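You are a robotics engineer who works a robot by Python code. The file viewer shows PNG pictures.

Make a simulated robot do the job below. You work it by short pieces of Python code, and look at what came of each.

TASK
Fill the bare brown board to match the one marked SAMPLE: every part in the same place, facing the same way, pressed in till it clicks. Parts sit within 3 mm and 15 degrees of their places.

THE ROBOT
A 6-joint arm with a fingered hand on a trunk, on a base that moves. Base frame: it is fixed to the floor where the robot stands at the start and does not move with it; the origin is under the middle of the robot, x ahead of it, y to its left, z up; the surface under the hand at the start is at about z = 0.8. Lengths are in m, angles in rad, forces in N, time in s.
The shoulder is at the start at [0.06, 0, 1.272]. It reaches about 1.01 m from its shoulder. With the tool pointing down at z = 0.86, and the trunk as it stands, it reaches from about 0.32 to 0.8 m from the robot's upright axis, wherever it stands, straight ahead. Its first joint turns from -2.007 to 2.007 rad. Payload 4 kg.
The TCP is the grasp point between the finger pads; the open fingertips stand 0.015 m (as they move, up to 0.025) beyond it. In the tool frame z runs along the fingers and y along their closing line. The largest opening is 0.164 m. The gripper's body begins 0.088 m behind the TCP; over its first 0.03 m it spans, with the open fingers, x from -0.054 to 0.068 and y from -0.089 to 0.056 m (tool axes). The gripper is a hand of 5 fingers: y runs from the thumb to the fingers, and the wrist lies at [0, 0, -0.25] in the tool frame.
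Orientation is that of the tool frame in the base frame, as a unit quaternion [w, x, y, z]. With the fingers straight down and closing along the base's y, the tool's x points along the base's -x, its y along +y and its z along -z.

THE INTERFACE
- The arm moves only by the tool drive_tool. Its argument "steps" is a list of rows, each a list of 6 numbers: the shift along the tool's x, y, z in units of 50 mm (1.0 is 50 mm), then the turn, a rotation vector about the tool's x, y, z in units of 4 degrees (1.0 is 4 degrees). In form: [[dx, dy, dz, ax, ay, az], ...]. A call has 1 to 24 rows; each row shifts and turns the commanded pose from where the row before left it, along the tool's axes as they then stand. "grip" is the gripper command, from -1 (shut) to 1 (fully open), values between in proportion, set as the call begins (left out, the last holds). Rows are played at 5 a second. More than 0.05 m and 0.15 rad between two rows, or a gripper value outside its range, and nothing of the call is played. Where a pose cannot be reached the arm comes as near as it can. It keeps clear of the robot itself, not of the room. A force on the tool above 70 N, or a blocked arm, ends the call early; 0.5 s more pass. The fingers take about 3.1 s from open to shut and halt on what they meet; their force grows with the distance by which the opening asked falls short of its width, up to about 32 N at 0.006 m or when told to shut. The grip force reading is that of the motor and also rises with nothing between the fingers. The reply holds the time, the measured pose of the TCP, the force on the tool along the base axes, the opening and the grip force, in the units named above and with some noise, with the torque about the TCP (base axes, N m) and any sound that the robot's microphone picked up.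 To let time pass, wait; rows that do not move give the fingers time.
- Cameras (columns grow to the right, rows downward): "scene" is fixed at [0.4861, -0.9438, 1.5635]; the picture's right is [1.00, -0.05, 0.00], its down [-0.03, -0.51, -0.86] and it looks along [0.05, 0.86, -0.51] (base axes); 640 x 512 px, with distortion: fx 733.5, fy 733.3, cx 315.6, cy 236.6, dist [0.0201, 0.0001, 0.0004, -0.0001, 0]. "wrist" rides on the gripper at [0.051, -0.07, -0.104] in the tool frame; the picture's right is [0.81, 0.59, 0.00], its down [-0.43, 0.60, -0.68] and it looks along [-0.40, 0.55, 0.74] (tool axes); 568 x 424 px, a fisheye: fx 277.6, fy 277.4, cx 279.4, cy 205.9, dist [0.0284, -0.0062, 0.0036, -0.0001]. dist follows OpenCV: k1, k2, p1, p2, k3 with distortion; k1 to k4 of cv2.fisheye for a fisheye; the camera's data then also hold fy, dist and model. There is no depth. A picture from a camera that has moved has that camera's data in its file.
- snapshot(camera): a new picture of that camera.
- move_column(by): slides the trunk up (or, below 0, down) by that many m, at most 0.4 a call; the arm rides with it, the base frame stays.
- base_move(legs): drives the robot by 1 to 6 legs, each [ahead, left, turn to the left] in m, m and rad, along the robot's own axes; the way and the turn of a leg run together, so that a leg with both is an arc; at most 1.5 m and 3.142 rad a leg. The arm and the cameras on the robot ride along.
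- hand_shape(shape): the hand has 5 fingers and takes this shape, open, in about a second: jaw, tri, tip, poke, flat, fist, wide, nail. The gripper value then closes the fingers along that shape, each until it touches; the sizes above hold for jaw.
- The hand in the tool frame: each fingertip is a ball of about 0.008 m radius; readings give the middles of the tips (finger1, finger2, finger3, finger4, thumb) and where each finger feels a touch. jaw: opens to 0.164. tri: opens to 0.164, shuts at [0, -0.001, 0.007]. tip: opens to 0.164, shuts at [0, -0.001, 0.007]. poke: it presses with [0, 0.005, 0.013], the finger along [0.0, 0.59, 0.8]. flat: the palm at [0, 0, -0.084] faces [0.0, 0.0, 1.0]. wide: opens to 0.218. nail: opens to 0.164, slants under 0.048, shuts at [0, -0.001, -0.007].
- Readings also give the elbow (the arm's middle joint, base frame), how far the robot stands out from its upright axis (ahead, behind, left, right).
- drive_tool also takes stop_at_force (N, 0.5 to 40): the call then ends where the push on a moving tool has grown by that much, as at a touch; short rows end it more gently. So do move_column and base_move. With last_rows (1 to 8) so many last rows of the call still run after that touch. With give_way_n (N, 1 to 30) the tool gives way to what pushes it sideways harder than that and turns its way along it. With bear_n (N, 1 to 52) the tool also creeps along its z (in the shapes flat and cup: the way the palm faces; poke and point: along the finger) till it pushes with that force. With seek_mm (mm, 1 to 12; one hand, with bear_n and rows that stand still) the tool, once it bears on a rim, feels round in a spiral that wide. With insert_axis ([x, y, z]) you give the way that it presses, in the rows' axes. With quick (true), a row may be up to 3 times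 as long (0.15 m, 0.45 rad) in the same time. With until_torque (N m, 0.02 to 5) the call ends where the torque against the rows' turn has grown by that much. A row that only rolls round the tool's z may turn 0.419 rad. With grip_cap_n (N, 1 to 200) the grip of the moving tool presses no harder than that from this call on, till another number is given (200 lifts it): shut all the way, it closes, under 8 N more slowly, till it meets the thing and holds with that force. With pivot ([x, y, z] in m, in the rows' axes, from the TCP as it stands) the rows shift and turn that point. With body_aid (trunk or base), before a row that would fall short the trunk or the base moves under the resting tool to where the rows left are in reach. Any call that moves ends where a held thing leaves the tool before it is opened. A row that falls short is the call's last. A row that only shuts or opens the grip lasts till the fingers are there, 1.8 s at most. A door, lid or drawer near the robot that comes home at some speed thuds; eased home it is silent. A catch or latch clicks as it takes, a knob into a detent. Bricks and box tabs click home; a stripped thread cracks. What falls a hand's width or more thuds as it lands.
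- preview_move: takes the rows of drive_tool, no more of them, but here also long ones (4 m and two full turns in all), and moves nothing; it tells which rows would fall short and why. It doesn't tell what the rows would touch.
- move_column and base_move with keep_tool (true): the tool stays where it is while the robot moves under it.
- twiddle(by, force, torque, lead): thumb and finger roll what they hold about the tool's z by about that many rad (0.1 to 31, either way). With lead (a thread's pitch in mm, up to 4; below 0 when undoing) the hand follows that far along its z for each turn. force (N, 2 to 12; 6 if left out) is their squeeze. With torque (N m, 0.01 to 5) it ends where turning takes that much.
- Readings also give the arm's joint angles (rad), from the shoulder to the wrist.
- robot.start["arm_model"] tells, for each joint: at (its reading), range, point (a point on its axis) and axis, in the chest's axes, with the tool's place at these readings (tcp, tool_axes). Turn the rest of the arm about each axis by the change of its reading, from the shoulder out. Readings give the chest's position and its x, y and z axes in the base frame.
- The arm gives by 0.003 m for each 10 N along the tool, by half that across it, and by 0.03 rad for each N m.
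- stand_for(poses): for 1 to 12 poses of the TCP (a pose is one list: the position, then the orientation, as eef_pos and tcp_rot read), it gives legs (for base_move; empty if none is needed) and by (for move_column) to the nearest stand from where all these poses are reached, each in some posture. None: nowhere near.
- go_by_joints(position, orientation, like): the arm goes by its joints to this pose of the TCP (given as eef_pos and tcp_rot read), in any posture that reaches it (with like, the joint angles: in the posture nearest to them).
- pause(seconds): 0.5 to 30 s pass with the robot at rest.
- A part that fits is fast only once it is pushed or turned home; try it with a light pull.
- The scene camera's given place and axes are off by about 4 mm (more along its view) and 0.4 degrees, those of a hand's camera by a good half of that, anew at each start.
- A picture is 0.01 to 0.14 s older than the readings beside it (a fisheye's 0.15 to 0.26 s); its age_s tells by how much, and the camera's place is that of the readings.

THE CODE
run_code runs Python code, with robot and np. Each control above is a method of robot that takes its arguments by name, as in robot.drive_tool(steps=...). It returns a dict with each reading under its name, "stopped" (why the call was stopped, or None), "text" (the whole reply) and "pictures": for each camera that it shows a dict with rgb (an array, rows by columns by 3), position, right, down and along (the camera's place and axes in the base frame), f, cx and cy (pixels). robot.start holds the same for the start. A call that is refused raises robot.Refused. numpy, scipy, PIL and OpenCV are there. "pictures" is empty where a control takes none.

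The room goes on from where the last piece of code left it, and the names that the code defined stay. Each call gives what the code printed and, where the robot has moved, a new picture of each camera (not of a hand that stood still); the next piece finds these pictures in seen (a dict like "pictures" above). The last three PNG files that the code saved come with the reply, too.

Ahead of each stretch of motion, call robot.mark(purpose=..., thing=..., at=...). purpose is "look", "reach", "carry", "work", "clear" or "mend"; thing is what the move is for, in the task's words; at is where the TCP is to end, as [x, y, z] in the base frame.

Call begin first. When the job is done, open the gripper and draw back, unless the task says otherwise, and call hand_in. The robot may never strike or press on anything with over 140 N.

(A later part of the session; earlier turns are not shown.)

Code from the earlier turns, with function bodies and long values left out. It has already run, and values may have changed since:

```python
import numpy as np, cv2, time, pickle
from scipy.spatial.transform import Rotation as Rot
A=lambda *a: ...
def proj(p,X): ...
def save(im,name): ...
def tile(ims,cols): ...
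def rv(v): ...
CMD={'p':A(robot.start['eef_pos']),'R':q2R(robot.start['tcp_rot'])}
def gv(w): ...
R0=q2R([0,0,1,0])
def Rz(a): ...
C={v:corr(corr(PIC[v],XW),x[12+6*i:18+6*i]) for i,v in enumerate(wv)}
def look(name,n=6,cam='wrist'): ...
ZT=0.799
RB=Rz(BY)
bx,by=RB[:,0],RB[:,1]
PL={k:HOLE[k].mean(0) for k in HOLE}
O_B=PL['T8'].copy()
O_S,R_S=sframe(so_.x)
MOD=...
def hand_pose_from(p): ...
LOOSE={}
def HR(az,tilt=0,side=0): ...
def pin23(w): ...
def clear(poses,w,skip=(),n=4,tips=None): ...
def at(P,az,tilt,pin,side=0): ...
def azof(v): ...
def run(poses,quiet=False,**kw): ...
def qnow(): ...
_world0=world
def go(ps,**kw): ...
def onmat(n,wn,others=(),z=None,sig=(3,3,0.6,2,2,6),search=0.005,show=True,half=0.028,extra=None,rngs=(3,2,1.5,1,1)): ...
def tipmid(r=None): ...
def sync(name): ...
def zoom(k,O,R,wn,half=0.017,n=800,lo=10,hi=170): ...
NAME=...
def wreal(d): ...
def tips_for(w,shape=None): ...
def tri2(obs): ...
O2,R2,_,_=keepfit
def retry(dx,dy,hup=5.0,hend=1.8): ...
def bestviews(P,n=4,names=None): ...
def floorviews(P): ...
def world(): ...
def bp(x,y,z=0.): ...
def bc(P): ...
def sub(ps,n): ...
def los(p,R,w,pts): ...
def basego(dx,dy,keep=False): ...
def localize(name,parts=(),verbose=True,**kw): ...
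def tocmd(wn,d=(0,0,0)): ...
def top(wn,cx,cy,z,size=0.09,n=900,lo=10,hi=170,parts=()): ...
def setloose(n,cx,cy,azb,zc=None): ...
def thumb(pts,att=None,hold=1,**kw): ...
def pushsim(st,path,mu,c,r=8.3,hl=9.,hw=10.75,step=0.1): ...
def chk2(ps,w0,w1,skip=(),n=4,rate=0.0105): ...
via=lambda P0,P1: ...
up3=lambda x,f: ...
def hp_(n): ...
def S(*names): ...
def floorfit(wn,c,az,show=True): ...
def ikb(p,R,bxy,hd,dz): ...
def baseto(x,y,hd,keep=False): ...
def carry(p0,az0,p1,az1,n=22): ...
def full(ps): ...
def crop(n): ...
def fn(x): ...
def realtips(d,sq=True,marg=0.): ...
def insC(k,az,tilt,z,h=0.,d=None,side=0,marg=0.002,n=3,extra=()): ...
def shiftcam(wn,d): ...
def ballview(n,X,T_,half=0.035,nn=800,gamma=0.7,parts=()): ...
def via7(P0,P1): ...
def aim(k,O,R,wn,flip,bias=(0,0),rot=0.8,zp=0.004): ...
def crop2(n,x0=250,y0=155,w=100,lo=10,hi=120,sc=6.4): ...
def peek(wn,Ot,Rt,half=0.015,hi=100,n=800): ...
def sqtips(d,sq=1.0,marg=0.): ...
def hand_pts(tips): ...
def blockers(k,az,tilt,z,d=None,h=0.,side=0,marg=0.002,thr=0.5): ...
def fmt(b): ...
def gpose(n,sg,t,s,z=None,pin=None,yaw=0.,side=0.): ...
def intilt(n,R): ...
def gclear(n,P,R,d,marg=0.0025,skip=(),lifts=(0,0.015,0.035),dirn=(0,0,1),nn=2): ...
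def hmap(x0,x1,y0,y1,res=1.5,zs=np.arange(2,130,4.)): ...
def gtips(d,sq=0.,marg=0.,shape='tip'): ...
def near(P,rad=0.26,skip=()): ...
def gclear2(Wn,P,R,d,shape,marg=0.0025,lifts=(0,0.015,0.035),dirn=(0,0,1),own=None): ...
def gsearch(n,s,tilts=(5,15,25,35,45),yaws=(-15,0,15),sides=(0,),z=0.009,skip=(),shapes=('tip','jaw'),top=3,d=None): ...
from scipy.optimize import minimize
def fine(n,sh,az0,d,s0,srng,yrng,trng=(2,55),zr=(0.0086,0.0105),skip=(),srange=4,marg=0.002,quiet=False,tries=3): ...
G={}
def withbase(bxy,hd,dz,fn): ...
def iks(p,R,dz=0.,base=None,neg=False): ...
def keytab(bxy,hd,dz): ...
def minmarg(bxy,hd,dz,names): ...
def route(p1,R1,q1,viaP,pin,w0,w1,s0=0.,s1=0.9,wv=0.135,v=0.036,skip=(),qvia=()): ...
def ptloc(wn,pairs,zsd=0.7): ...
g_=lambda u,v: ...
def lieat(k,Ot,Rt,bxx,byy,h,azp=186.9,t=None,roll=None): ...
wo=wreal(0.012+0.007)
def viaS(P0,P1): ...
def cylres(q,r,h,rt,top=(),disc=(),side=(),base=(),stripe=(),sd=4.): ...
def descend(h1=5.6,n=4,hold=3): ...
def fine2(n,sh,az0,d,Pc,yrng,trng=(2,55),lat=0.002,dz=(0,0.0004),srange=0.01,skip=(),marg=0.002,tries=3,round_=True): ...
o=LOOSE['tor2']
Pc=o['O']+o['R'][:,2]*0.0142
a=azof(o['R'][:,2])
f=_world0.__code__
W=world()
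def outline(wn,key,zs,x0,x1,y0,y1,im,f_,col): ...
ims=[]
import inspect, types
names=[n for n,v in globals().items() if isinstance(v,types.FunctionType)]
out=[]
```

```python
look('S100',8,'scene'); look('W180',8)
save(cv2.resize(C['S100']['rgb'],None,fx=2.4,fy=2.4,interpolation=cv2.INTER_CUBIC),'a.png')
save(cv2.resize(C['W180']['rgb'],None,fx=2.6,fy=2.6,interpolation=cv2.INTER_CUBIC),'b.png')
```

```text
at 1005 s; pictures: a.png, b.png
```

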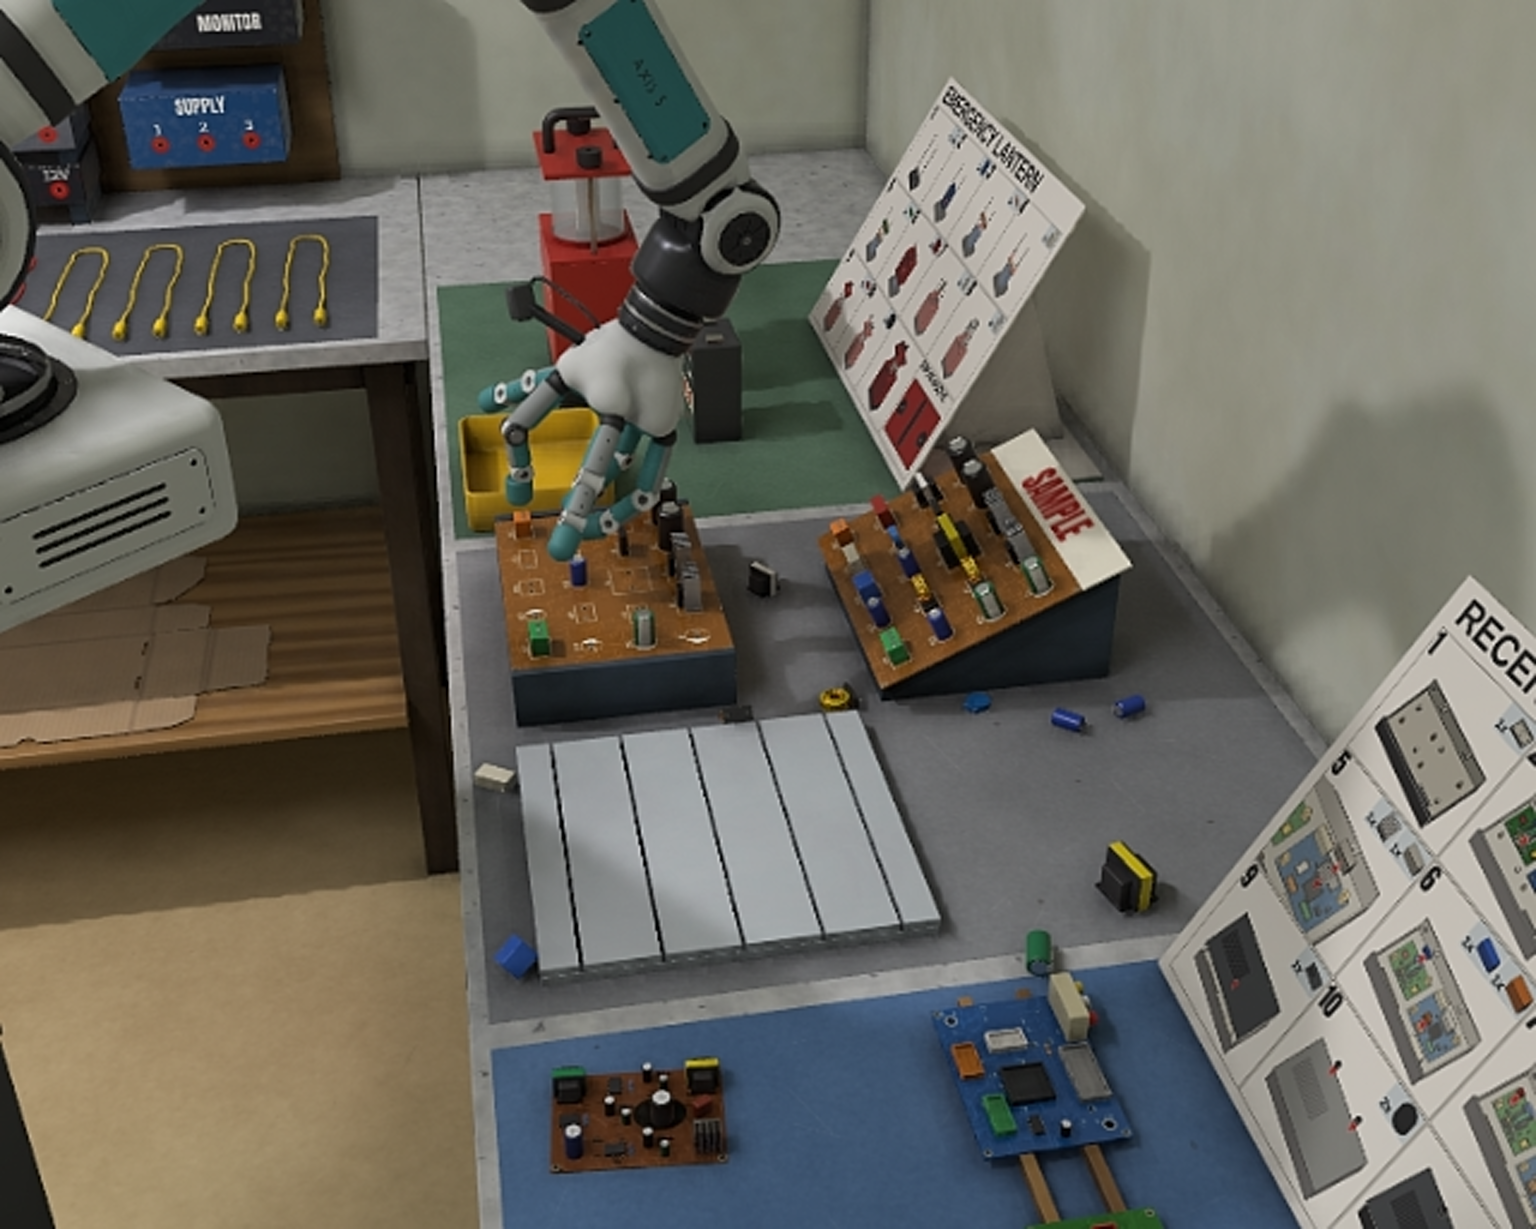

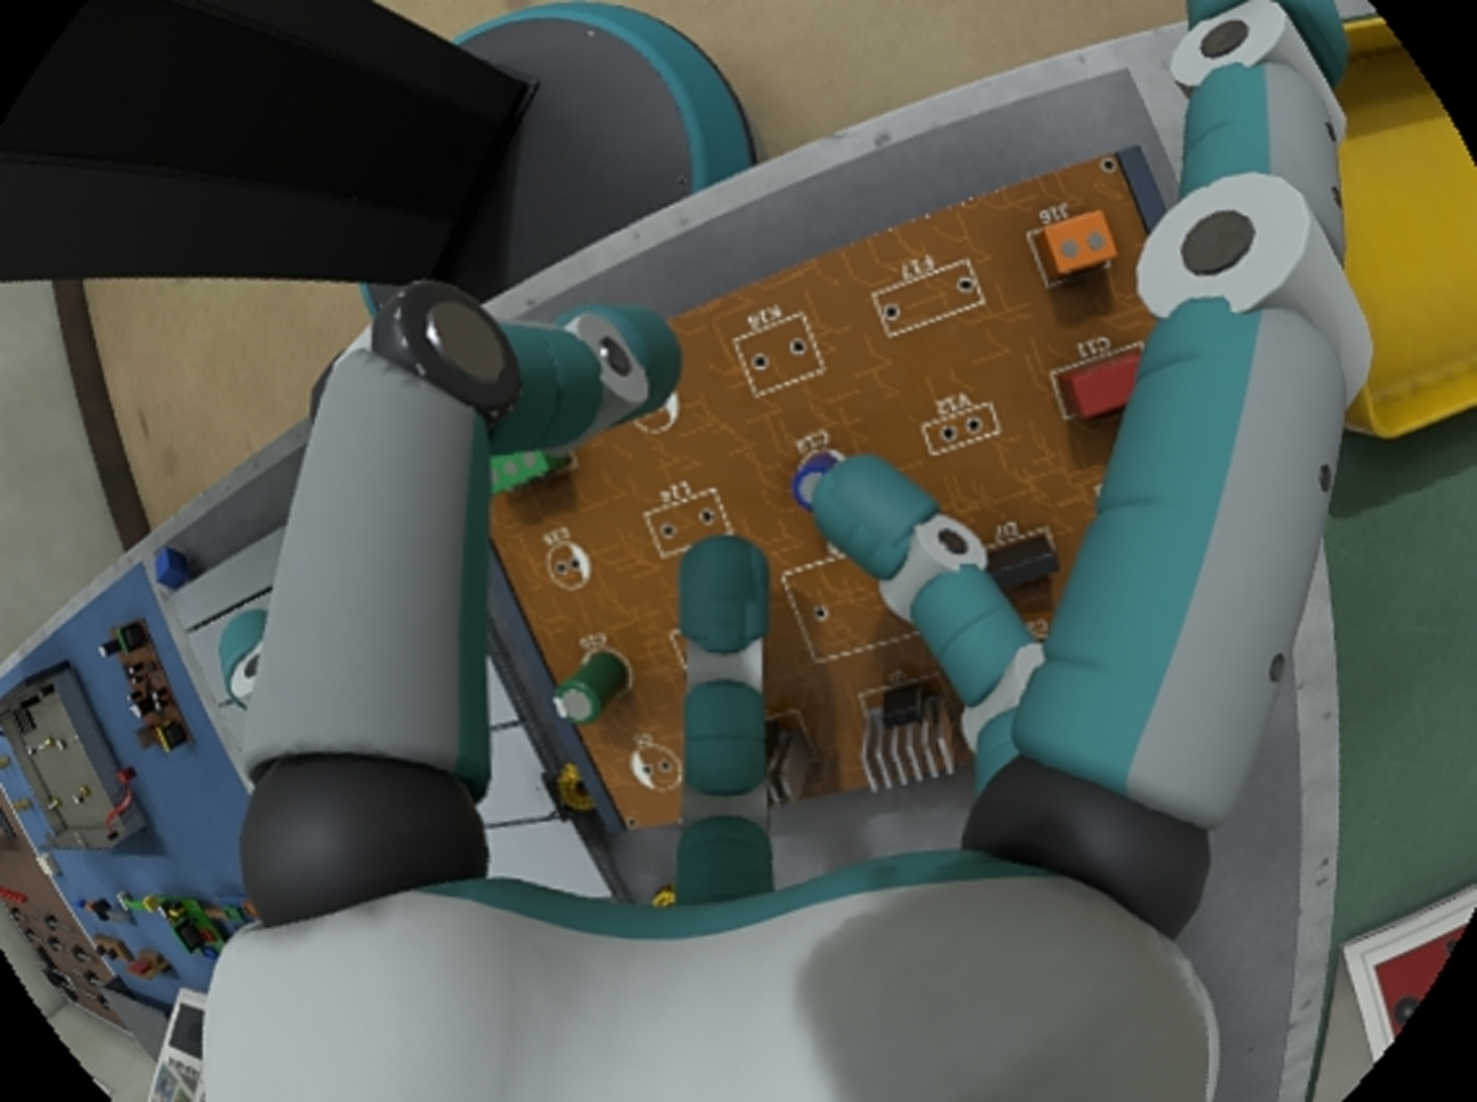

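```python
print(list(world().keys()))
o=LOOSE['tor2']; c0=o['O']+o['R'][:,2]*0.0146; print(bc(c0),azof(o['R'][:,2])-6.9)
import copy,time
t0=time.time()
Wn=near(c0,0.3,('tor2','table'))
for sh in ('tip','jaw'):
  for dx,dy in ((0,0),(-8,5),(-15,5),(-15,12),(-22,5),(-22,12),(-8,12),(-30,5)):
    best=(-99,)
    for yaw in (-10,0,10):
      for t in (8,14,20,26,32,38):
        P=c0+RB@A(dx,dy,0)/1e3; P[2]=ZT+0.0087; R=HR(azof(o['R'][:,2])+180+yaw,t)
        c=gclear2(Wn,P,R,0.0206,sh,marg=0.0025,lifts=(0,0.012,0.03))
        if c[0]>best[0]: best=(*c,yaw,t)
    print(sh,dx,dy,best)
print(time.time()-t0)
```

```text
['table', 'plate', 'board', 'sample', 'stand', 'wall', 'poster2', 'poster1', 'bin', 'battery', 'lantern', 'pcb', 'sC1', 'sC2', 'sQ3', 'sQ4', 'sC5', 'sL6', 'sD7', 'sT8', 'sL9', 'sC10', 'sC11', 'sV12', 'sC13', 'sL14', 'sC15', 'sJ16', 'sF17', 'sK18', 'sC19', 'sJ20', 'grn2', 'blu1', 'blu2', 'T8', 'L6', 'V12', 'K18', 'F17', 'tor1', 'tor2', 'bC1', 'bC11', 'bJ20', 'bJ16', 'bQ3', 'bQ4', 'bC10', 'bC2', 'bD7', 'bC13']
[ 135.8 -136.9    6.3] -170.04895256850975
tip 0 0 (np.float64(-4.2), 'plate', 'f3.0', -10, 8)
tip -8 5 (np.float64(-1.4), 'board', 'f1.0', -10, 14)
tip -15 5 (np.float64(-2.8), 'plate', 'f3.1', -10, 26)
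tip -15 12 (np.float64(-4.1), 'sample', 'f2.2', -10, 32)
tip -22 5 (np.float64(-2.8), 'plate', 'f3.1', -10, 26)
tip -22 12 (np.float64(-5.1), 'board', 'th.0', -10, 26)
tip -8 12 (np.float64(-4.6), 'sC19', 'f2.2', -10, 26)
tip -30 5 (np.float64(-5.0), 'plate', 'f3.1', -10, 38)
jaw 0 0 (np.float64(-4.8), 'plate', 'f4.0', -10, 14)
jaw -8 5 (np.float64(-1.2), 'sample', 'f3.1', 0, 20)
jaw -15 5 (np.float64(-1.0), 'plate', 'f4.0', 0, 20)
jaw -15 12 (np.float64(-0.9), 'plate', 'f4.0', 0, 20)
jaw -22 5 (np.float64(-0.4), 'plate', 'f3.1', 0, 26)
jaw -22 12 (np.float64(2.3), 'sample', 'f3.1', 0, 26)
jaw -8 12 (np.float64(-1.2), 'sample', 'f3.1', 0, 20)
jaw -30 5 (np.float64(-2.8), 'plate', 'f3.1', -10, 26)
2.7556865215301514
at 1005 s; pictures: none, as the robot has not moved
```

```python
def fine3(n,sh,az0,d,Pc,yrng,dxr,dyr,trng=(2,55),srange=12,skip=(),marg=0.002,tries=4,pen=0.02,cap=4):
    o=LOOSE[n]; Wn=near(Pc,0.3,(n,'table')+tuple(skip)); lo=A(yrng[0],trng[0],-srange,dxr[0],dyr[0]); hi=A(yrng[1],trng[1],srange,dxr[1],dyr[1])
    def mk_(u):
        x=lo+(hi-lo)*np.clip(u,0,1); return x,Pc+RB@A(x[3],x[4],0)/1e3,HR(az0+x[0],x[1],x[2])
    def f(u):
        x,P,R=mk_(u); return gclear2(Wn,P,R,d,sh,marg=marg,lifts=(0,0.012,0.03))
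    cost=lambda u:-min(f(u)[0],cap)+0.02*abs(mk_(u)[0][0])+pen*np.hypot(*mk_(u)[0][3:])
    U=np.random.RandomState(0).rand(200,5); cs=[cost(u) for u in U]; best=None
    for i in np.argsort(cs)[:tries]:
        so=minimize(cost,U[i],method='Nelder-Mead',options=dict(maxfev=160,initial_simplex=np.r_[[U[i]],U[i]+0.15*np.eye(5)*np.sign(0.5-U[i])]))
        if best is None or so.fun<best.fun: best=so
    x,P,R=mk_(best.x); c=f(best.x); print(n,sh,'->',c,'az %.0f yaw %.0f tilt %.0f side %.0f drag %.0f %.0f'%(az0+x[0]-6.9,*x),'at',bc(P)); return c,x,P,R
Pc=c0.copy(); Pc[2]=ZT+0.0082; az0=azof(o['R'][:,2])+180
for sh in ('tip','jaw'):
    for yr in ((-11,11),(-25,-15),(-40,-25),(-70,-45),(-110,-80)):
        fine3('tor2',sh,az0,0.0206,Pc,yr,(-35,5),(0,45),srange=0.01)
print(blockers('L9',187,36,0.0142),blockers('L14',187,34,0.0142))
```

```text
tor2 tip -> (np.float64(0.5), 'plate', 'f3.1') az 1 yaw -8 tilt 11 side -0 drag -1 6 at [ 134.4 -131.2    8.2]
tor2 tip -> (np.float64(-1.6), 'plate', 'f3.1') az -5 yaw -15 tilt 17 side 0 drag -2 6 at [ 133.7 -131.4    8.2]
tor2 tip -> (np.float64(-2.3), 'sJ20', 'f2.2') az -30 yaw -40 tilt 24 side -0 drag -17 26 at [ 118.9 -110.6    8.2]
tor2 tip -> (np.float64(3.1), 'sJ20', 'f2.2') az -56 yaw -66 tilt 26 side 0 drag -30 19 at [ 106.2 -117.7    8.2]
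tor2 tip -> (np.float64(-2.6), 'sample', 'f2.2') az -85 yaw -95 tilt 48 side 0 drag -20 45 at [115.4 -91.9   8.2]
tor2 jaw -> (np.float64(2.1), 'plate', 'f4.0') az 10 yaw 0 tilt 25 side -0 drag -21 14 at [ 115.2 -123.     8.2]
tor2 jaw -> (np.float64(-1.6), 'sample', 'f2.1') az -5 yaw -15 tilt 17 side 0 drag -2 6 at [ 133.8 -131.4    8.2]
tor2 jaw -> (np.float64(-2.3), 'sJ20', 'f2.2') az -30 yaw -40 tilt 24 side -0 drag -17 26 at [ 118.9 -110.6    8.2]
tor2 jaw -> (np.float64(-0.5), 'sJ20', 'f2.2') az -52 yaw -62 tilt 2 side 0 drag -12 0 at [ 123.8 -136.9    8.2]
tor2 jaw -> (np.float64(3.1), 'board', 'f4.1') az -92 yaw -102 tilt 34 side 0 drag -14 21 at [ 122.  -115.5    8.2]
{'C15': (-4, 'f2')} {}
at 1005 s; pictures: none, as the robot has not moved
```

```python
def allclear(n,P,R,d,sh='tip',marg=0.002,nn=6,lifts=(0,0.012,0.03)):
    Wn=near(P,0.3,(n,'table')); return sorted(gclear2({kk:f},P,R,d,sh,marg=marg,lifts=lifts) for kk,f in Wn.items())[:nn]
for sr in (0.01,6,12):
    c,x,P,R=fine3('tor2','tip',az0,0.0206,Pc,(-12,11),(-20,8),(0,20),srange=sr,tries=5)
    print([(float(a),b,c_) for a,b,c_ in allclear('tor2',P,R,0.0206)])
print(bestviews(c0,8))
```

```text
tor2 tip -> (np.float64(0.8), 'plate', 'f3.1') az 2 yaw -8 tilt 10 side -0 drag -1 6 at [ 134.8 -131.2    8.2]
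[(0.8, 'board', 'f1.0'), (0.8, 'plate', 'f3.1'), (0.8, 'sC19', 'f2.2'), (2.4, 'sample', 'f3.1'), (5.7, 'stand', 'f2.1'), (7.1, 'sJ20', 'f2.1')]
tor2 tip -> (np.float64(0.5), 'plate', 'f3.0') az 1 yaw -9 tilt 13 side -5 drag -3 3 at [ 133.3 -133.6    8.2]
[(0.5, 'board', 'f1.0'), (0.5, 'plate', 'f3.0'), (0.5, 'sC19', 'f2.2'), (0.9, 'sample', 'f2.1'), (3.4, 'stand', 'f2.1'), (7.3, 'sJ20', 'f2.2')]
tor2 tip -> (np.float64(1.0), 'board', 'f1.0') az 5 yaw -5 tilt 20 side 4 drag -11 10 at [ 124.7 -126.8    8.2]
[(1.0, 'board', 'f1.0'), (1.0, 'sample', 'f3.1'), (1.2, 'plate', 'f3.1'), (1.9, 'sC19', 'f2.2'), (6.4, 'stand', 'f2.1'), (11.1, 'sJ20', 'f2.2')]
[(0.163, 'W170'), (0.163, 'W171'), (0.183, 'W77'), (0.188, 'W76'), (0.19, 'W169'), (0.223, 'W75'), (0.235, 'W83'), (0.238, 'W8')]
at 1005 s; pictures: none, as the robot has not moved
```

```python
print(MOD['J16']['g'],bc(PL['J16']))
k='L9'; LOOSE['tor2']['for']='L9'
wd=0.015; pin=pin23(wd); print(pin,tips_for(wd))
azb,tl=5,20
Ptop=c0.copy(); Ptop[2]=ZT+0.0172
for sd in (0,2,4):
  for t in (16,20,24):
    out=[]
    for u in (0,0.5,1):
        P=Ptop+RB@A(-11,10,0)/1e3*u; out.append(clear([at(P,azb+6.9+5*(1-u),t,pin,sd)],wd,skip=['tor2','table'],n=2))
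    print(sd,t,out)
p1,R1=at(Ptop+A(0,0,0.022),azb+6.9+5,20,pin); q1,m=iks(p1,R1); print(np.round(q1,2),m,np.round(qnow(),2))
P0=CMD['p']+CMD['R']@pin; print(bc(P0))
```

```text
[('b', -6.15, 6.15, -8.45, 8.45, 0, 15.5)] [-78.1  93.2  45.5]
[0.     0.0125 0.007 ] [[ 0.112  -0.0365 -0.0105]
 [ 0.0091  0.0125  0.007 ]
 [-0.0091  0.0125  0.007 ]
 [-0.112  -0.0365 -0.0105]
 [ 0.     -0.0155  0.007 ]]
0 16 [[(2.8, 'sJ20', 'f2.1', 0), (2.9, 'board', 'f1.0', 0)], [(2.0, 'board', 'f1.0', 0), (4.7, 'sC19', 'f2.2', 0)], [(1.1, 'board', 'f1.0', 0), (5.1, 'sC19', 'f2.2', 0)]]
0 20 [[(1.1, 'sJ20', 'f2.1', 0), (1.3, 'sample', 'f3.1', 0)], [(2.8, 'sC19', 'f2.2', 0), (4.8, 'sample', 'f3.1', 0)], [(2.9, 'sC19', 'f2.2', 0), (4.2, 'board', 'f1.0', 0)]]
0 24 [[(-0.7, 'sample', 'f3.1', 0), (0.2, 'sJ20', 'f2.1', 0)], [(1.9, 'sC19', 'f2.2', 0), (2.9, 'sample', 'f3.1', 0)], [(1.5, 'sC19', 'f2.2', 0), (4.5, 'sJ20', 'f3.2', 0)]]
2 16 [[(1.9, 'sJ20', 'f2.1', 0), (2.6, 'sample', 'f3.1', 0)], [(4.3, 'board', 'f1.0', 0), (5.8, 'sC19', 'f2.2', 0)], [(3.6, 'board', 'f1.0', 0), (6.0, 'sC19', 'f2.2', 0)]]
2 20 [[(-0.1, 'sJ20', 'f2.1', 0), (0.7, 'sample', 'f3.1', 0)], [(3.9, 'sC19', 'f2.2', 0), (4.5, 'sample', 'f3.1', 0)], [(3.7, 'sC19', 'f2.2', 0), (7.2, 'board', 'f1.0', 0)]]
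2 24 [[(-1.3, 'sJ20', 'f2.1', 0), (-1.2, 'sample', 'f3.1', 0)], [(2.5, 'sample', 'f3.1', 0), (2.8, 'sC19', 'f2.2', 0)], [(2.1, 'sC19', 'f2.2', 0), (5.4, 'sample', 'f3.1', 0)]]
4 16 [[(1.2, 'sJ20', 'f2.1', 0), (2.0, 'sample', 'f3.1', 0)], [(6.0, 'sample', 'f3.1', 0), (6.4, 'sJ20', 'f2.1', 0)], [(6.7, 'board', 'f1.0', 0), (7.0, 'sC19', 'f2.2', 0)]]
4 20 [[(-1.1, 'sJ20', 'f2.1', 0), (0.1, 'sample', 'f3.1', 0)], [(4.1, 'sample', 'f3.1', 0), (4.3, 'sJ20', 'f2.2', 0)], [(4.6, 'sC19', 'f2.2', 0), (7.4, 'sample', 'f3.1', 0)]]
4 24 [[(-2.7, 'sJ20', 'f2.1', 0), (-1.7, 'sample', 'f3.1', 0)], [(1.9, 'sample', 'f3.1', 0), (2.5, 'sJ20', 'f2.2', 0)], [(3.0, 'sC19', 'f2.2', 0), (4.9, 'sample', 'f3.1', 0)]]
[0.36 1.19 0.   1.27 0.05 1.03 0.09] 0.38627289657002084 [0.07 0.95 0.   1.62 0.31 1.08 0.2 ]
[-46.5   0.4 112.5]
at 1005 s; pictures: none, as the robot has not moved
```

```python
Ph=Ptop-bx*0.003+A(0,0,0.020)
p1,R1=at(Ph,8+6.9,15,pin,1); q1,m=iks(p1,R1)
ps=route(p1,R1,q1,[(0.25,bp(5,-45,122)),(0.6,bp(95,-118,100)),(0.88,Ph+A(0,0,0.02)-bx*0.004)],pin,0.039,wd,s0=0,s1=0.85)
if ps is not None:
    c=chk2(ps,0.039,wd,n=4)
    if c[0][0]>1.5:
        robot.mark(purpose='reach',thing=NAME[k],at=list(p1)); r=go(ps+[ps[-1]],grip=gv(wd))
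        look('W181',10); print(localize('W181')); hp,hR=hand_pose_from(C['W181']); print('hand-cmd',np.round((hp-CMD['p'])*1e3,1))
        save(cv2.resize(C['W181']['rgb'],None,fx=2.4,fy=2.4,interpolation=cv2.INTER_CUBIC),'b.png')
        q,im=zoom('L9',o['O'],o['R'],'W181',half=0.03,n=800,lo=10,hi=170); save(tile([q['rgb'],im],2),'a.png')
```

```text
10 rows every row is in reach [(15.3, 'sJ20', 'f2.1', 9), (17.8, 'board', 'f1.0', 9), (18.0, 'tor2', 'f3.n', 9), (18.1, 'bQ4', 'f1.0', 8)]
t 1008.5 p [0.5905 0.1391 0.8477] err [-0.6 -0.1  1.5] rot [ 0.1 -0.1 -0. ] F [0.8, -0.4, -0.1] w 0.0147 gf 0.0   
  q [0.368, 1.122, 0.0, 1.405, 0.079, 0.867, 0.101]
localize: too few
False
hand-cmd [1.  0.9 0. ]
at 1009 s; pictures: scene, wrist, b.png, a.png
```

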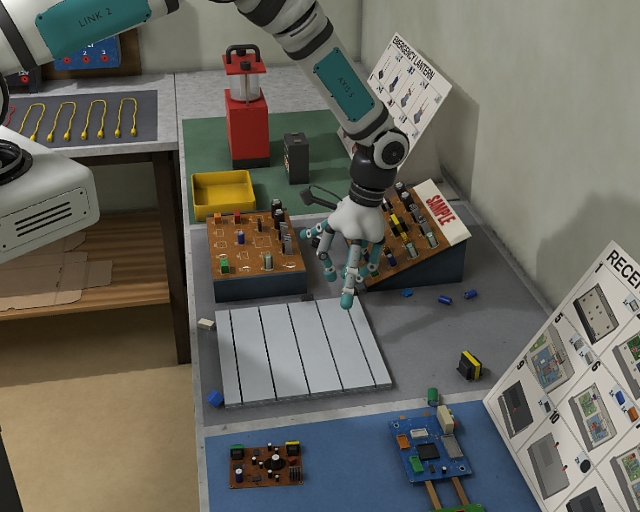

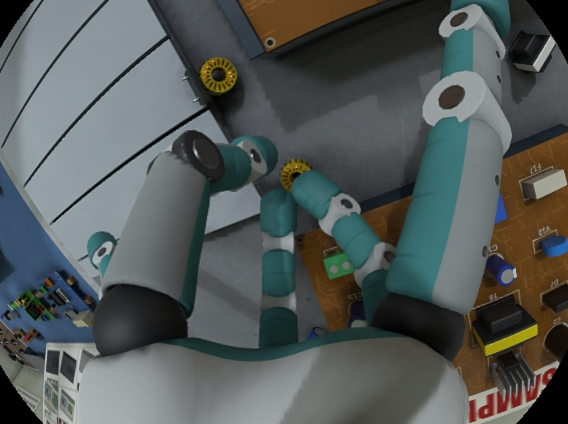

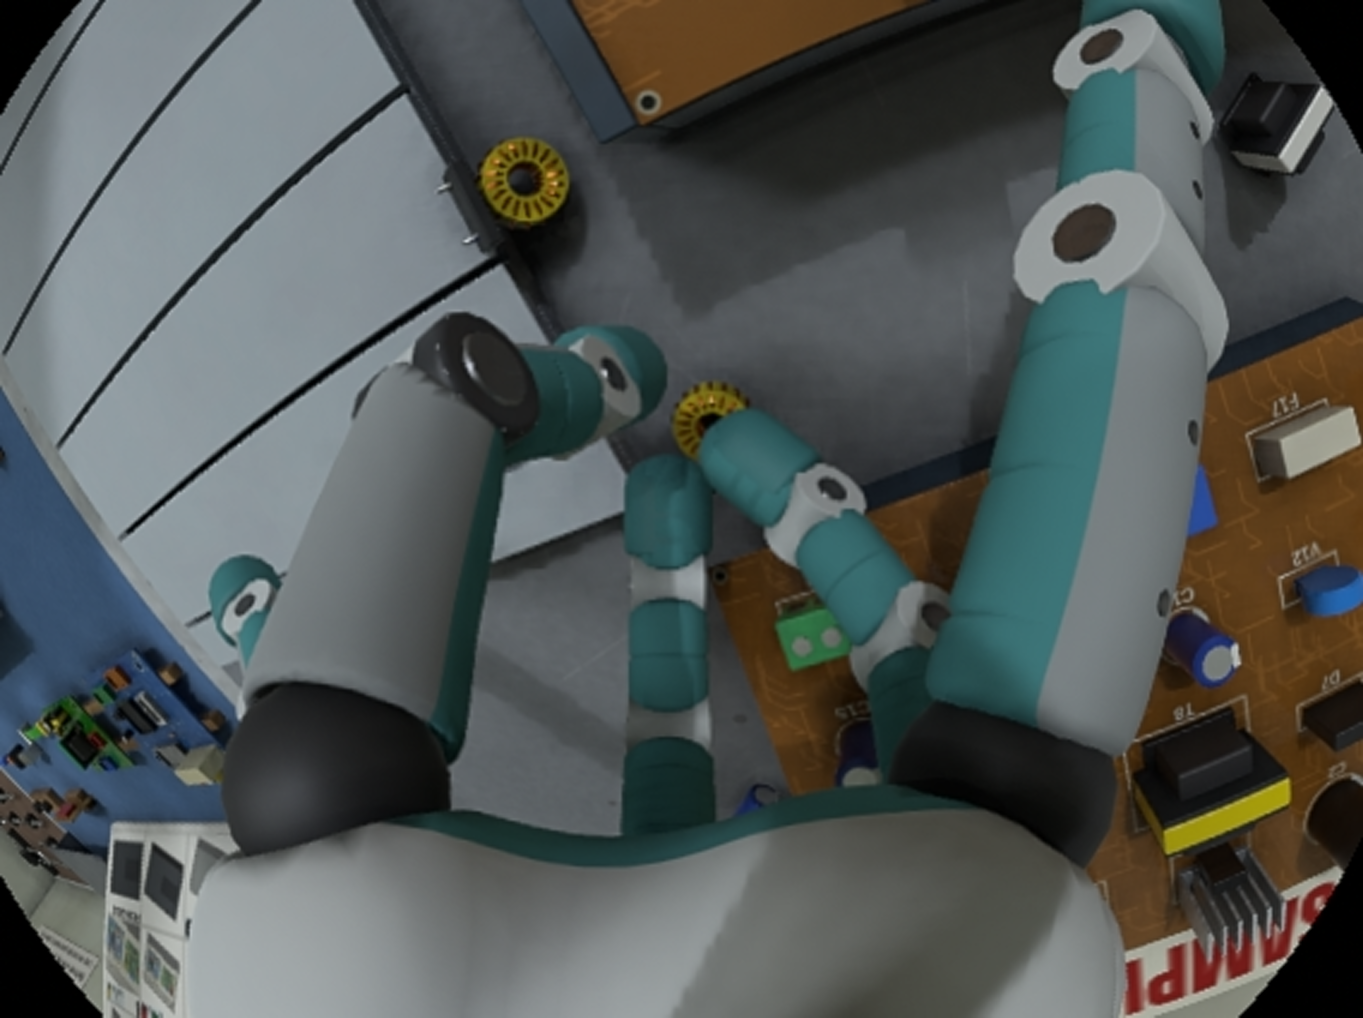

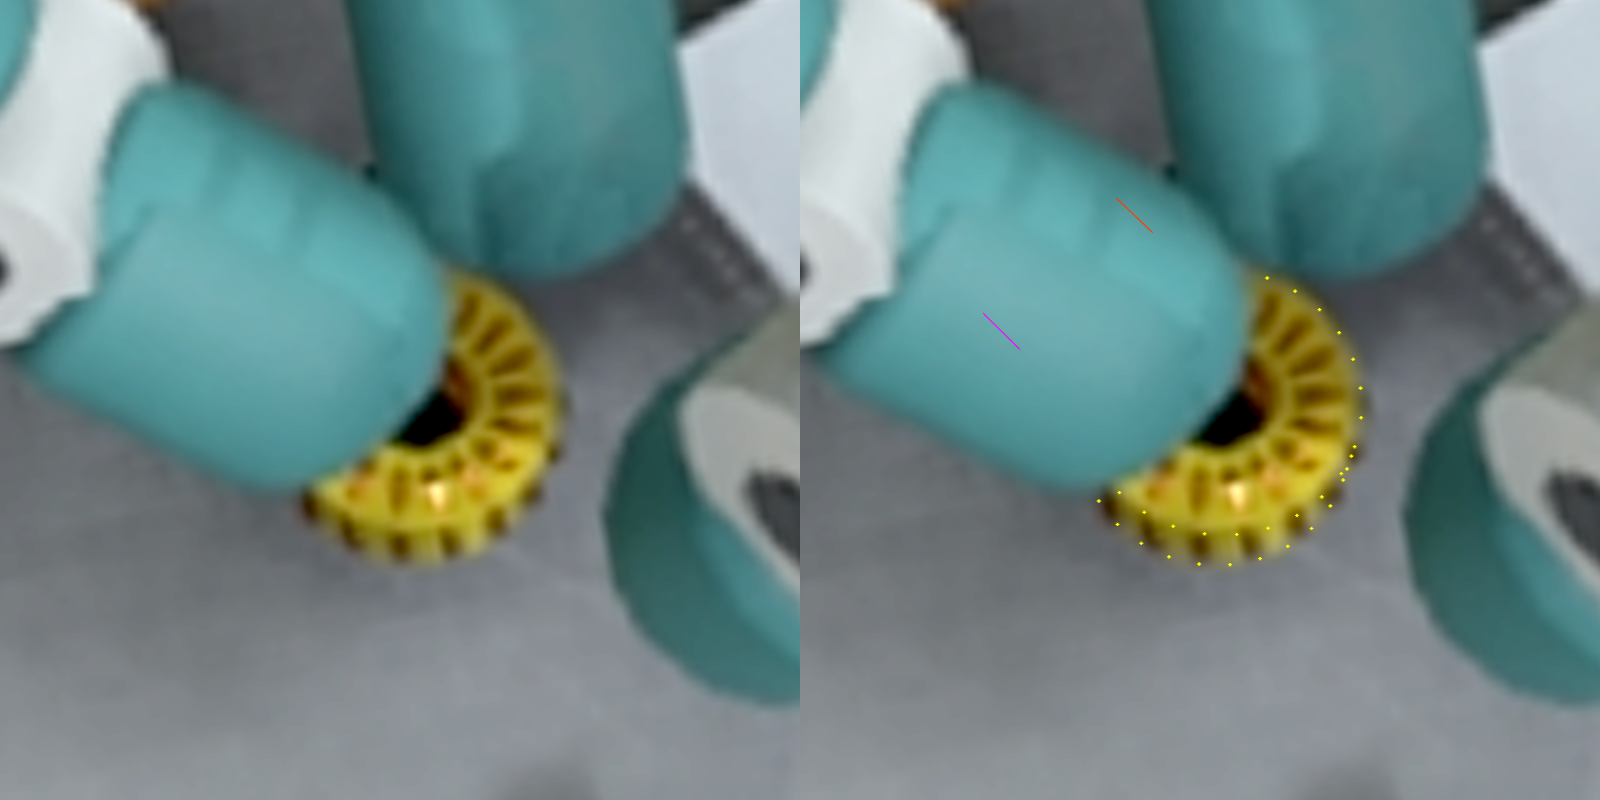

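```python
sync('W181'); pin=tipmid(); print(pin,bc(CMD['p']+CMD['R']@pin))
Pd=c0-bx*0.0015; Pd[2]=ZT+0.0170
Rd=CMD['R']; Pa=CMD['p']+Rd@pin
ps=[(Pa+(Pd-Pa)*u-Rd@pin,Rd) for u in (0.25,0.55,0.78,0.92,1.0)]
print(clear(ps,wd,skip=['tor2','table'],n=4))
robot.mark(purpose='reach',thing=NAME[k],at=list(ps[-1][0])); r=run(ps+[ps[-1]]*3); print(r['mean force'],r.get('touch'))
print([kk for kk in r.keys()])
```

```text
[-0.0002  0.0126  0.0064] [ 134.1 -136.4   37.8]
[(2.8, 'sJ20', 'f2.1', 4), (3.9, 'sample', 'f3.1', 4), (4.9, 'board', 'f1.0', 4), (7.6, 'sC19', 'f2.2', 4)]
t 1010.6 p [0.5927 0.1381 0.8271] err [ 0.3 -1.5  1.7] rot [ 0.2 -0.4 -0.1] F [1.36, -0.06, 6.37] w 0.0134 gf 0.1   {2: [3.4, 13.2, 15.4], 3: [-4.2, 12.3, 15.0]}
[1.36, -0.06, 6.37] [None, [0.0034, 0.0132, 0.0154], [-0.0042, 0.0123, 0.015], None, None]
['stopped', 'text', 't', 'eef_pos', 'tcp_rot', 'wrist_force', 'mean force', 'moment', 'width', 'grasp_force', 'shape', 'fingertips', 'touch', 'joint angles', 'elbow', "joints allow a turn about the tool's z of", 'trunk travel left (down, up)', 'robot x, y, heading', 'stands out', 'chest position', 'chest axes', 'pictures']
at 1011 s; pictures: scene, wrist
```

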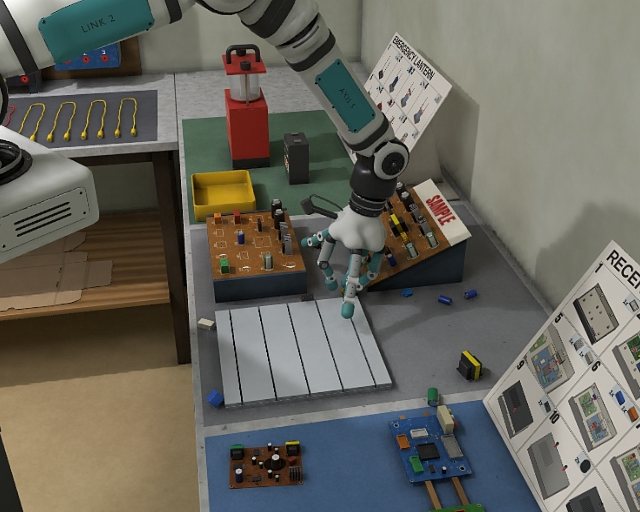

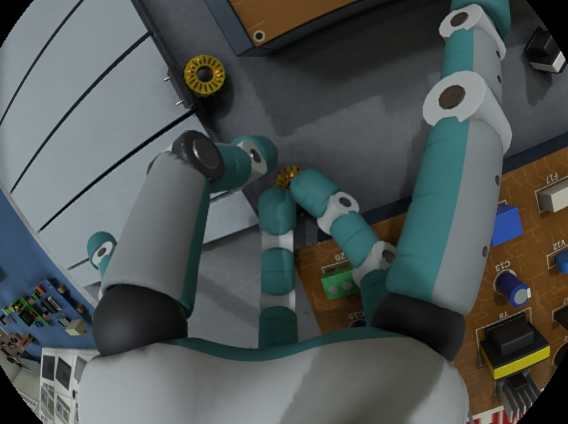

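```python
pinN=A(0,0.0127,0.0152)  # the touch point
Pa=CMD['p']+CMD['R']@pinN; D=RB@A(-12,11,0)/1e3; ps=[]
for u,h in ((0.04,1.1),(0.2,1.4),(0.45,1.4),(0.72,1.4),(0.93,1.4),(1,1.4)):
    R_=HR(8+6.9-4*u,15,1); ps.append((Pa+D*u+A(0,0,h/1e3)-R_@pinN,R_))
print(clear(ps,wd,skip=['tor2','table'],n=3))
robot.mark(purpose='work',thing=NAME[k],at=list(ps[-1][0])); r=run(ps+[ps[-1]]); print(r['mean force'])
wo=wreal(0.0206+0.0045); pin2=pin23(wo); print(wo)
Pc=c0+D*0.95; Pc[2]=ZT+0.026; R2=HR(5+6.9,19,3); P0=CMD['p']+CMD['R']@pin23(wd); R0=CMD['R']; ps=[]
for u,v in ((0.0,0.45),(0.1,0.8),(0.45,1.0),(0.8,1),(1,1)):
    R_=R0@rv(Rot.from_matrix(R0.T@R2).as_rotvec()*u); pn=pin23(wd)+(pin2-pin23(wd))*u; P=P0+(Pc-P0)*A(u,u,v); ps.append((P-R_@pn,R_))
print(clear(ps[-1:],wo,skip=['tor2','table'],n=3),bc(P0),bc(Pc))
robot.mark(purpose='reach',thing=NAME[k],at=list(ps[-1][0])); r=run(ps[:2],quiet=True); r=run(ps[2:]+[ps[-1]]*2,grip=gv(wo))
look('W182',10); hp,hR=hand_pose_from(C['W182']); print('hand-cmd',np.round((hp-CMD['p'])*1e3,1))
o['O']=o['O']+D*0.95; o['R']=Rz(-3)@o['R']
q,im=zoom('L9',o['O'],o['R'],'W182',half=0.03,n=800,lo=10,hi=170); save(tile([q['rgb'],im],2),'a.png')
```

```text
[(1.0, 'board', 'f1.0', 5), (3.6, 'sJ20', 'f2.1', 0), (5.1, 'sample', 'f3.1', 0)]
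t 1012.5 p [0.5796 0.1494 0.8287] err [ 0.6 -0.2  1.9] rot [0.2 0.  0. ] F [0.6, -1.2, 2.9] w 0.0145 gf 0.1   {3: [-4.2, 14.2, 16.6]}
Traceback (most recent call last):
  File "code399", line 6, in <module>
    robot.mark(purpose='work',thing=NAME[k],at=list(ps[-1][0])); r=run(ps+[ps[-1]]); print(r['mean force'])
                                                                                           ~^^^^^^^^^^^^^^
KeyError: 'mean force'
at 1012 s; pictures: scene, wrist
```

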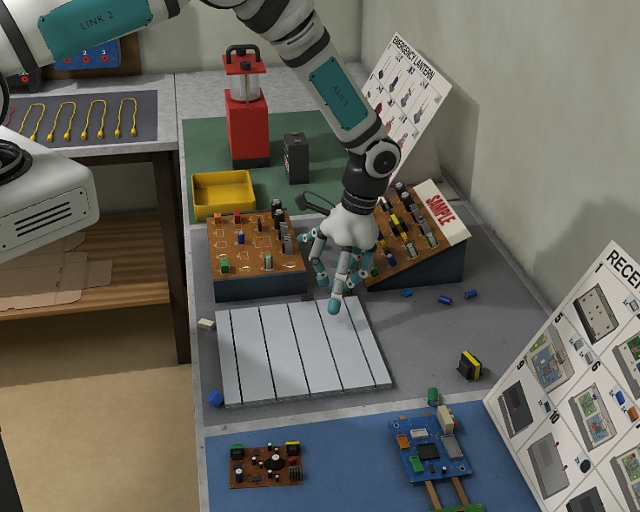

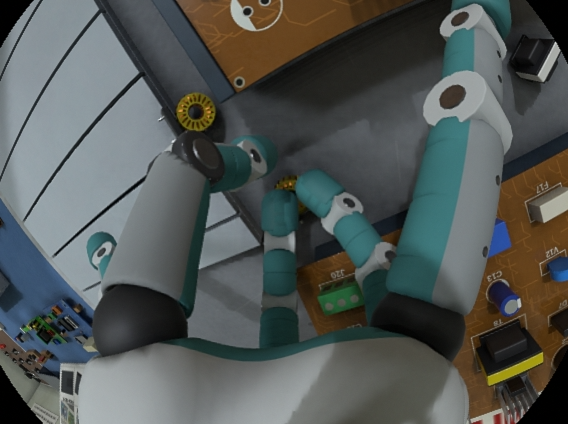

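```python
wo=wreal(0.0206+0.0045); pin2=pin23(wo); print(wo)
Pc=c0+D*0.8; Pc[2]=ZT+0.027; R2=HR(5+6.9,19,3); P0=CMD['p']+CMD['R']@pin23(wd); R0=CMD['R']; ps=[]
for u,v in ((0.0,0.45),(0.1,0.8),(0.45,1.0),(0.8,1),(1,1)):
    R_=R0@rv(Rot.from_matrix(R0.T@R2).as_rotvec()*u); pn=pin23(wd)+(pin2-pin23(wd))*u; P=P0+(Pc-P0)*A(u,u,v); ps.append((P-R_@pn,R_))
print(clear(ps[-1:],wo,skip=['tor2','table'],n=3),bc(P0),bc(Pc))
robot.mark(purpose='reach',thing=NAME[k],at=list(ps[-1][0])); r=run(ps[:2],quiet=True); r=run(ps[2:]+[ps[-1]]*2,grip=gv(wo))
look('W182',10); hp,hR=hand_pose_from(C['W182']); print('hand-cmd',np.round((hp-CMD['p'])*1e3,1))
o['O']=o['O']+D*0.8; o['R']=Rz(-3)@o['R']
q,im=zoom('L9',o['O'],o['R'],'W182',half=0.03,n=800,lo=10,hi=170); save(tile([q['rgb'],im],2),'a.png')
```

```text
0.04915821708063968
[(5.7, 'board', 'th.0', 0), (10.5, 'sC19', 'f2.2', 0), (11.7, 'bQ4', 'f1.0', 0)] [ 122.1 -125.9   17.8] [ 126.2 -128.1   27. ]
t 1014.3 p [0.5695 0.1435 0.841 ] err [-1.9 -1.3 -0.2] rot [-0.1 -0.   0.4] F [0.02, -0.47, 0.2] w 0.0482 gf 0.1   
hand-cmd [-0.2 -0.7 -0.6]
at 1014 s; pictures: scene, wrist, a.png
```

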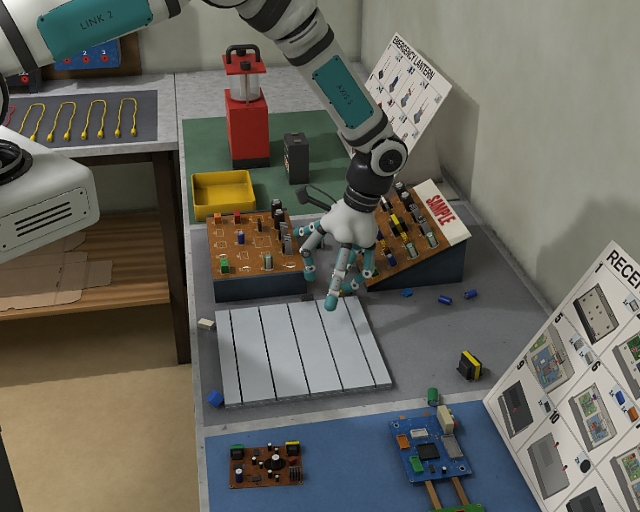

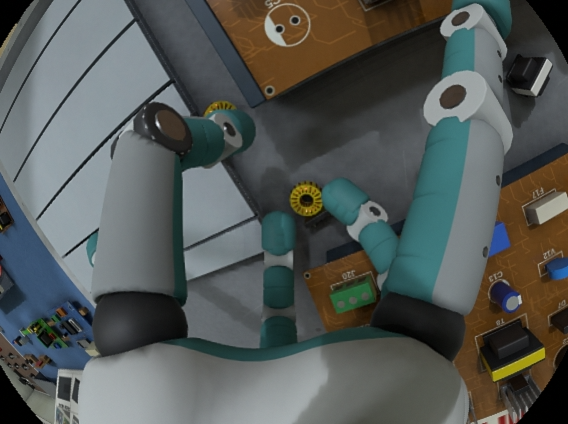

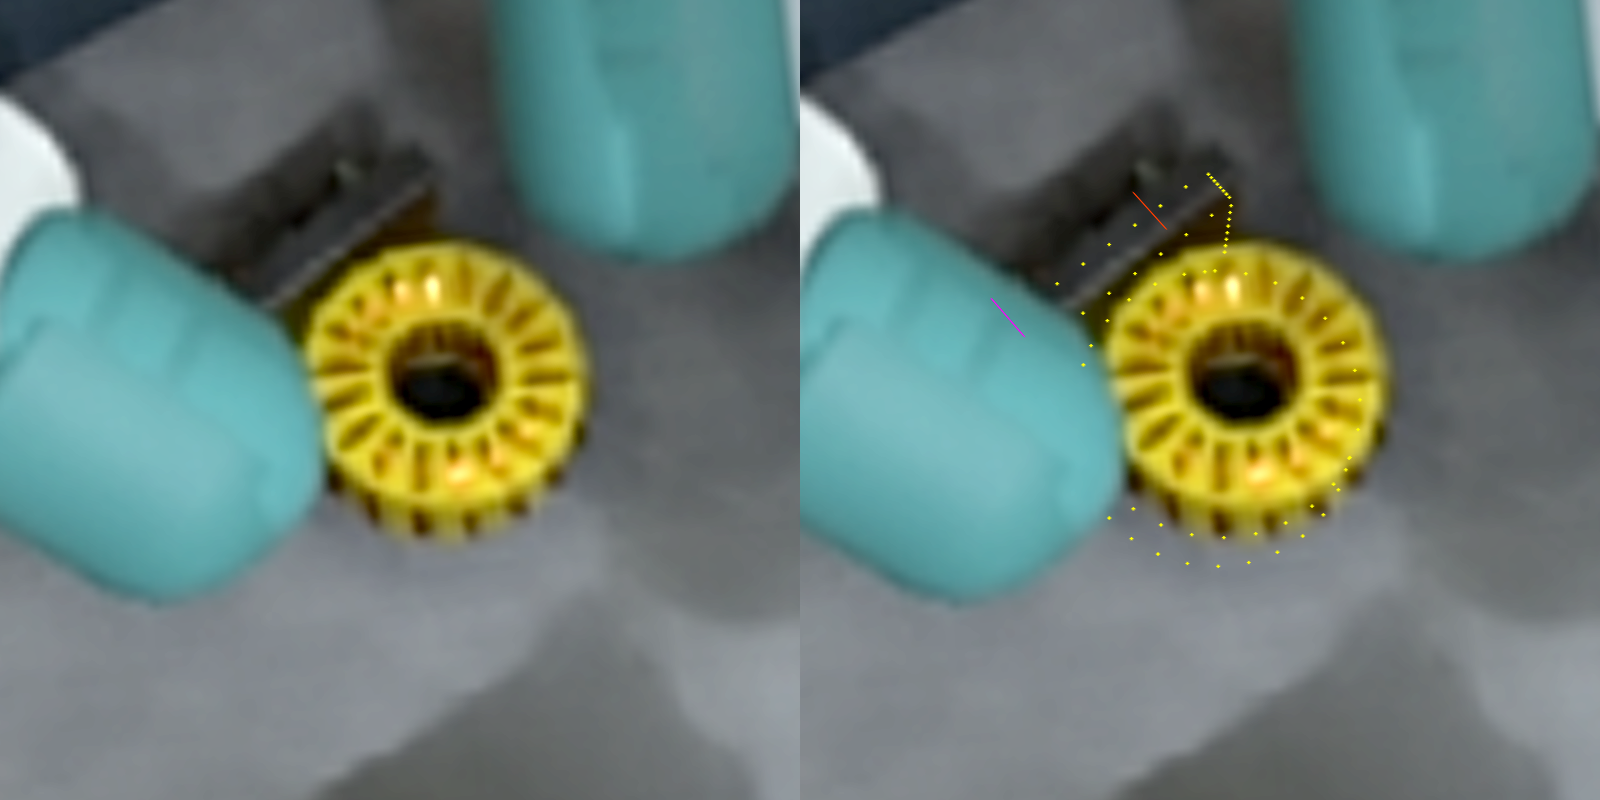

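```python
print(localize('W182')); hp,hR=hand_pose_from(C['W182']); print('hand-cmd',np.round((hp-CMD['p'])*1e3,1))
ims=onmat('tor2','W182',sig=(3,3,0.4,2,2,8),search=0.005,half=0.025)
c1=o['O']+o['R'][:,2]*0.0142; print(bc(c1),azof(o['R'][:,2])-6.9)
az0=azof(o['R'][:,2])+180; Pc=c1.copy(); Pc[2]=ZT+0.009
c,x,P,R=fine3('tor2','tip',az0,0.0206,Pc,(-10,10),(-0.01,0.01),(-0.01,0.01),srange=5,tries=4)
print([(float(a),b,c_) for a,b,c_ in allclear('tor2',P,R,0.0206)])
```

```text
localize: too few
False
hand-cmd [-0.2 -0.7 -0.6]
tor2 centre [0.5967 0.1487 0.8055] moved [ 1.2 -2.5 -0. ] az -162.9 pitch -5.1 roll -0.7 score 0.67
[ 127.5 -130.1    6.3] -169.8478129189471
tor2 tip -> (np.float64(-2.2), 'stand', 'f1.0') az 15 yaw 5 tilt 6 side 5 drag -0 0 at [ 127.5 -130.1    9. ]
[(-2.2, 'plate', 'f3.1'), (-2.2, 'sC13', 'f1.0'), (-2.2, 'sample', 'f1.0'), (-2.2, 'stand', 'f1.0'), (-1.5, 'sK18', 'f1.0'), (-0.8, 'board', 'f4.0')]
at 1014 s; pictures: a.png
```

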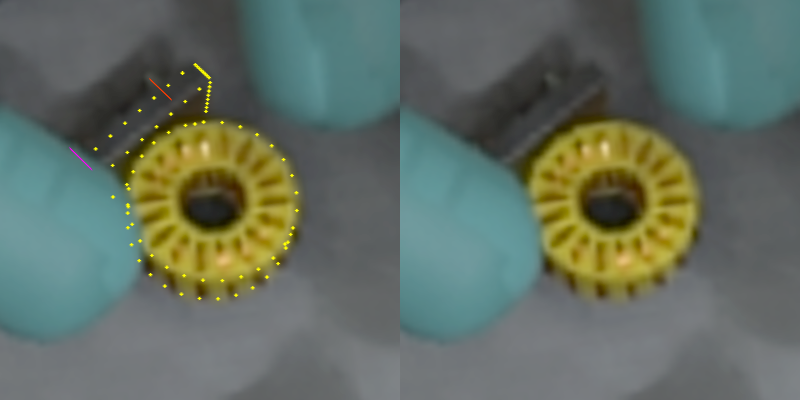

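```python
def gnames(f):
    s=set(); st=[f.__code__]
    while st:
        c_=st.pop(); s|=set(c_.co_names); st+=[x_ for x_ in c_.co_consts if isinstance(x_,types.CodeType)]
    return sorted(n for n in s if n in globals() and not isinstance(globals()[n],(types.ModuleType,types.FunctionType)))
USED={}
for n,v in list(globals().items()):
    if isinstance(v,types.FunctionType) and v.__globals__ is globals():
        for g_n in gnames(v): USED.setdefault(g_n,[]).append(n)
print({a:b[:4] for a,b in USED.items()})
Pp,r_,nm=hand_pts(gtips(0.0206,0,0.002)); 
for n_ in ('f1.0','f4.0','th.0'):
    i=[j for j in range(len(nm)) if nm[j]==n_]; print(n_,np.round(Pp[i]*1e3).tolist(),r_[i])
print(np.round(R,2),np.round(HR(22,6,5),2))
```

```text
{'C': ['crop', 'look', 'rs', 'showsample'], 'robot': ['avg', 'run', 'err', 'column'], 'T': ['proj', 'fk_chest', 'rows_from', 'dense'], 'Rot': ['q2R', 'R2q', 'rv', 'rows_from'], 'AM': ['fk_chest'], 'LAST': ['upd', 'pose', 'look', 'tips_for'], 'LOG': ['upd'], 'CMD': ['brief', 'rows_from', 'plan', 'run'], 'r_': ['rows_from', 'plan', 'bundle', 'visible'], 'PIC': ['look', 'match', 'bundle', 'V'], 'XS': ['look'], 'XW': ['look', 'toolcam', 'err', 'localize'], 'FE': ['add'], 'S2': ['bundle'], 'x': ['bundle', 'efit', 'ptfit', '_loc0'], 'LOOSE': ['cen', 'fit_cyl', 'fit_box', 'rough'], 'MOD': ['cen', 'wire', 'fit_cyl', 'fit_box'], 'obs': ['rs'], 'PINL': ['wire', 'drawvis'], 'LOC': ['showsample', '_world0'], 'O_S': ['showsample', '_world0'], 'R_S': ['showsample', '_world0'], 'Rcam': ['toolcam'], 'W0': ['toolcam'], 'TC': ['fj', 'hand_pose_from'], 'FANG': ['fdir'], 'SHAPE': ['tips_for', 'hand_pts'], 'hR': ['fn'], 'hp': ['fn'], 'loc': ['fn'], 'ZT': ['fit_cyl', 'fit_box', 'rough', 'world'], 'JI': ['ik', '_ik', 'ikbest', 'jlist'], 'JR': ['ik', '_ik', 'ikbest',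 'reach'], 'R0': ['HR'], 'O_B': ['world', 'board_marks', 'insP', '_world0'], 'RB': ['world', 'tgt', 'board_marks', 'seat'], 'ZB': ['world', 'board_marks', 'conflicts', 'lie_measure'], 'PLATE': ['plate_lines', '_world0'], 'bx': ['plate_lines', 'find_hole', 'leanback_pos', 'via'], 'by': ['plate_lines', 'holes_view', 'find_hole', 'hole_list'], 'PL': ['tgt', 'board_marks', 'holes_view', 'hole_list'], 'DONE': ['board_marks', 'hole_list', '_world0', 'letgo'], 'lab': ['board_marks'], 'HT': ['find_hole'], 'MOUNT': ['hole_list'], 'ConvexHull': ['sil'], 'ks': ['fmap', 'fint'], 'names': ['fmap', 'floorviews'], 'tl': ['fmap'], 'nm2': ['fint'], 'ST': ['press', 'enter', 'push', 'pull'], 'NAME': ['enter', 'letgo', 'fetch23', 'leanback'], 'Pp': ['probe'], 'azs': ['probe'], 'pin': ['probe'], 'PI': ['cpath'], 'FC': ['summary'], 'c_': ['canon', 'canonc', 'carry', 'cylres'], 'k': ['retry', 'peek', 'descend'], 'CAMT': ['los'], 'ATT': ['thumb'], 'THr': ['thumb'], 'b0': ['ikb'], 'PI_': ['carry'], 'SH': ['carry'], 'KEY': ['keytab', 'minmarg'], 'wn': ['f_'], 'W': ['outline']}
f1.0 [[112.0, -36.0, -10.0], [109.0, -35.0, -14.0], [105.0, -34.0, -18.0], [102.0, -33.0, -22.0], [99.0, -32.0, -26.0]] [0.008 0.009 0.009 0.009 0.009]
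f4.0 [[-112.0, -36.0, -10.0], [-109.0, -35.0, -14.0], [-105.0, -34.0, -18.0], [-102.0, -33.0, -22.0], [-99.0, -32.0, -26.0]] [0.008 0.009 0.009 0.009 0.009]
th.0 [[0.0, -32.0, 7.0], [0.0, -35.0, 3.0], [0.0, -38.0, -2.0], [0.0, -41.0, -6.0], [0.0, -44.0, -11.0]] [0.008 0.009 0.009 0.009 0.009]
[[ 0.86  0.5  -0.1 ]
 [ 0.5  -0.79  0.36]
 [ 0.1  -0.36 -0.93]] [[ 0.85  0.51 -0.11]
 [ 0.51 -0.78  0.36]
 [ 0.1  -0.36 -0.93]]
at 1014 s; pictures: none, as the robot has not moved
```

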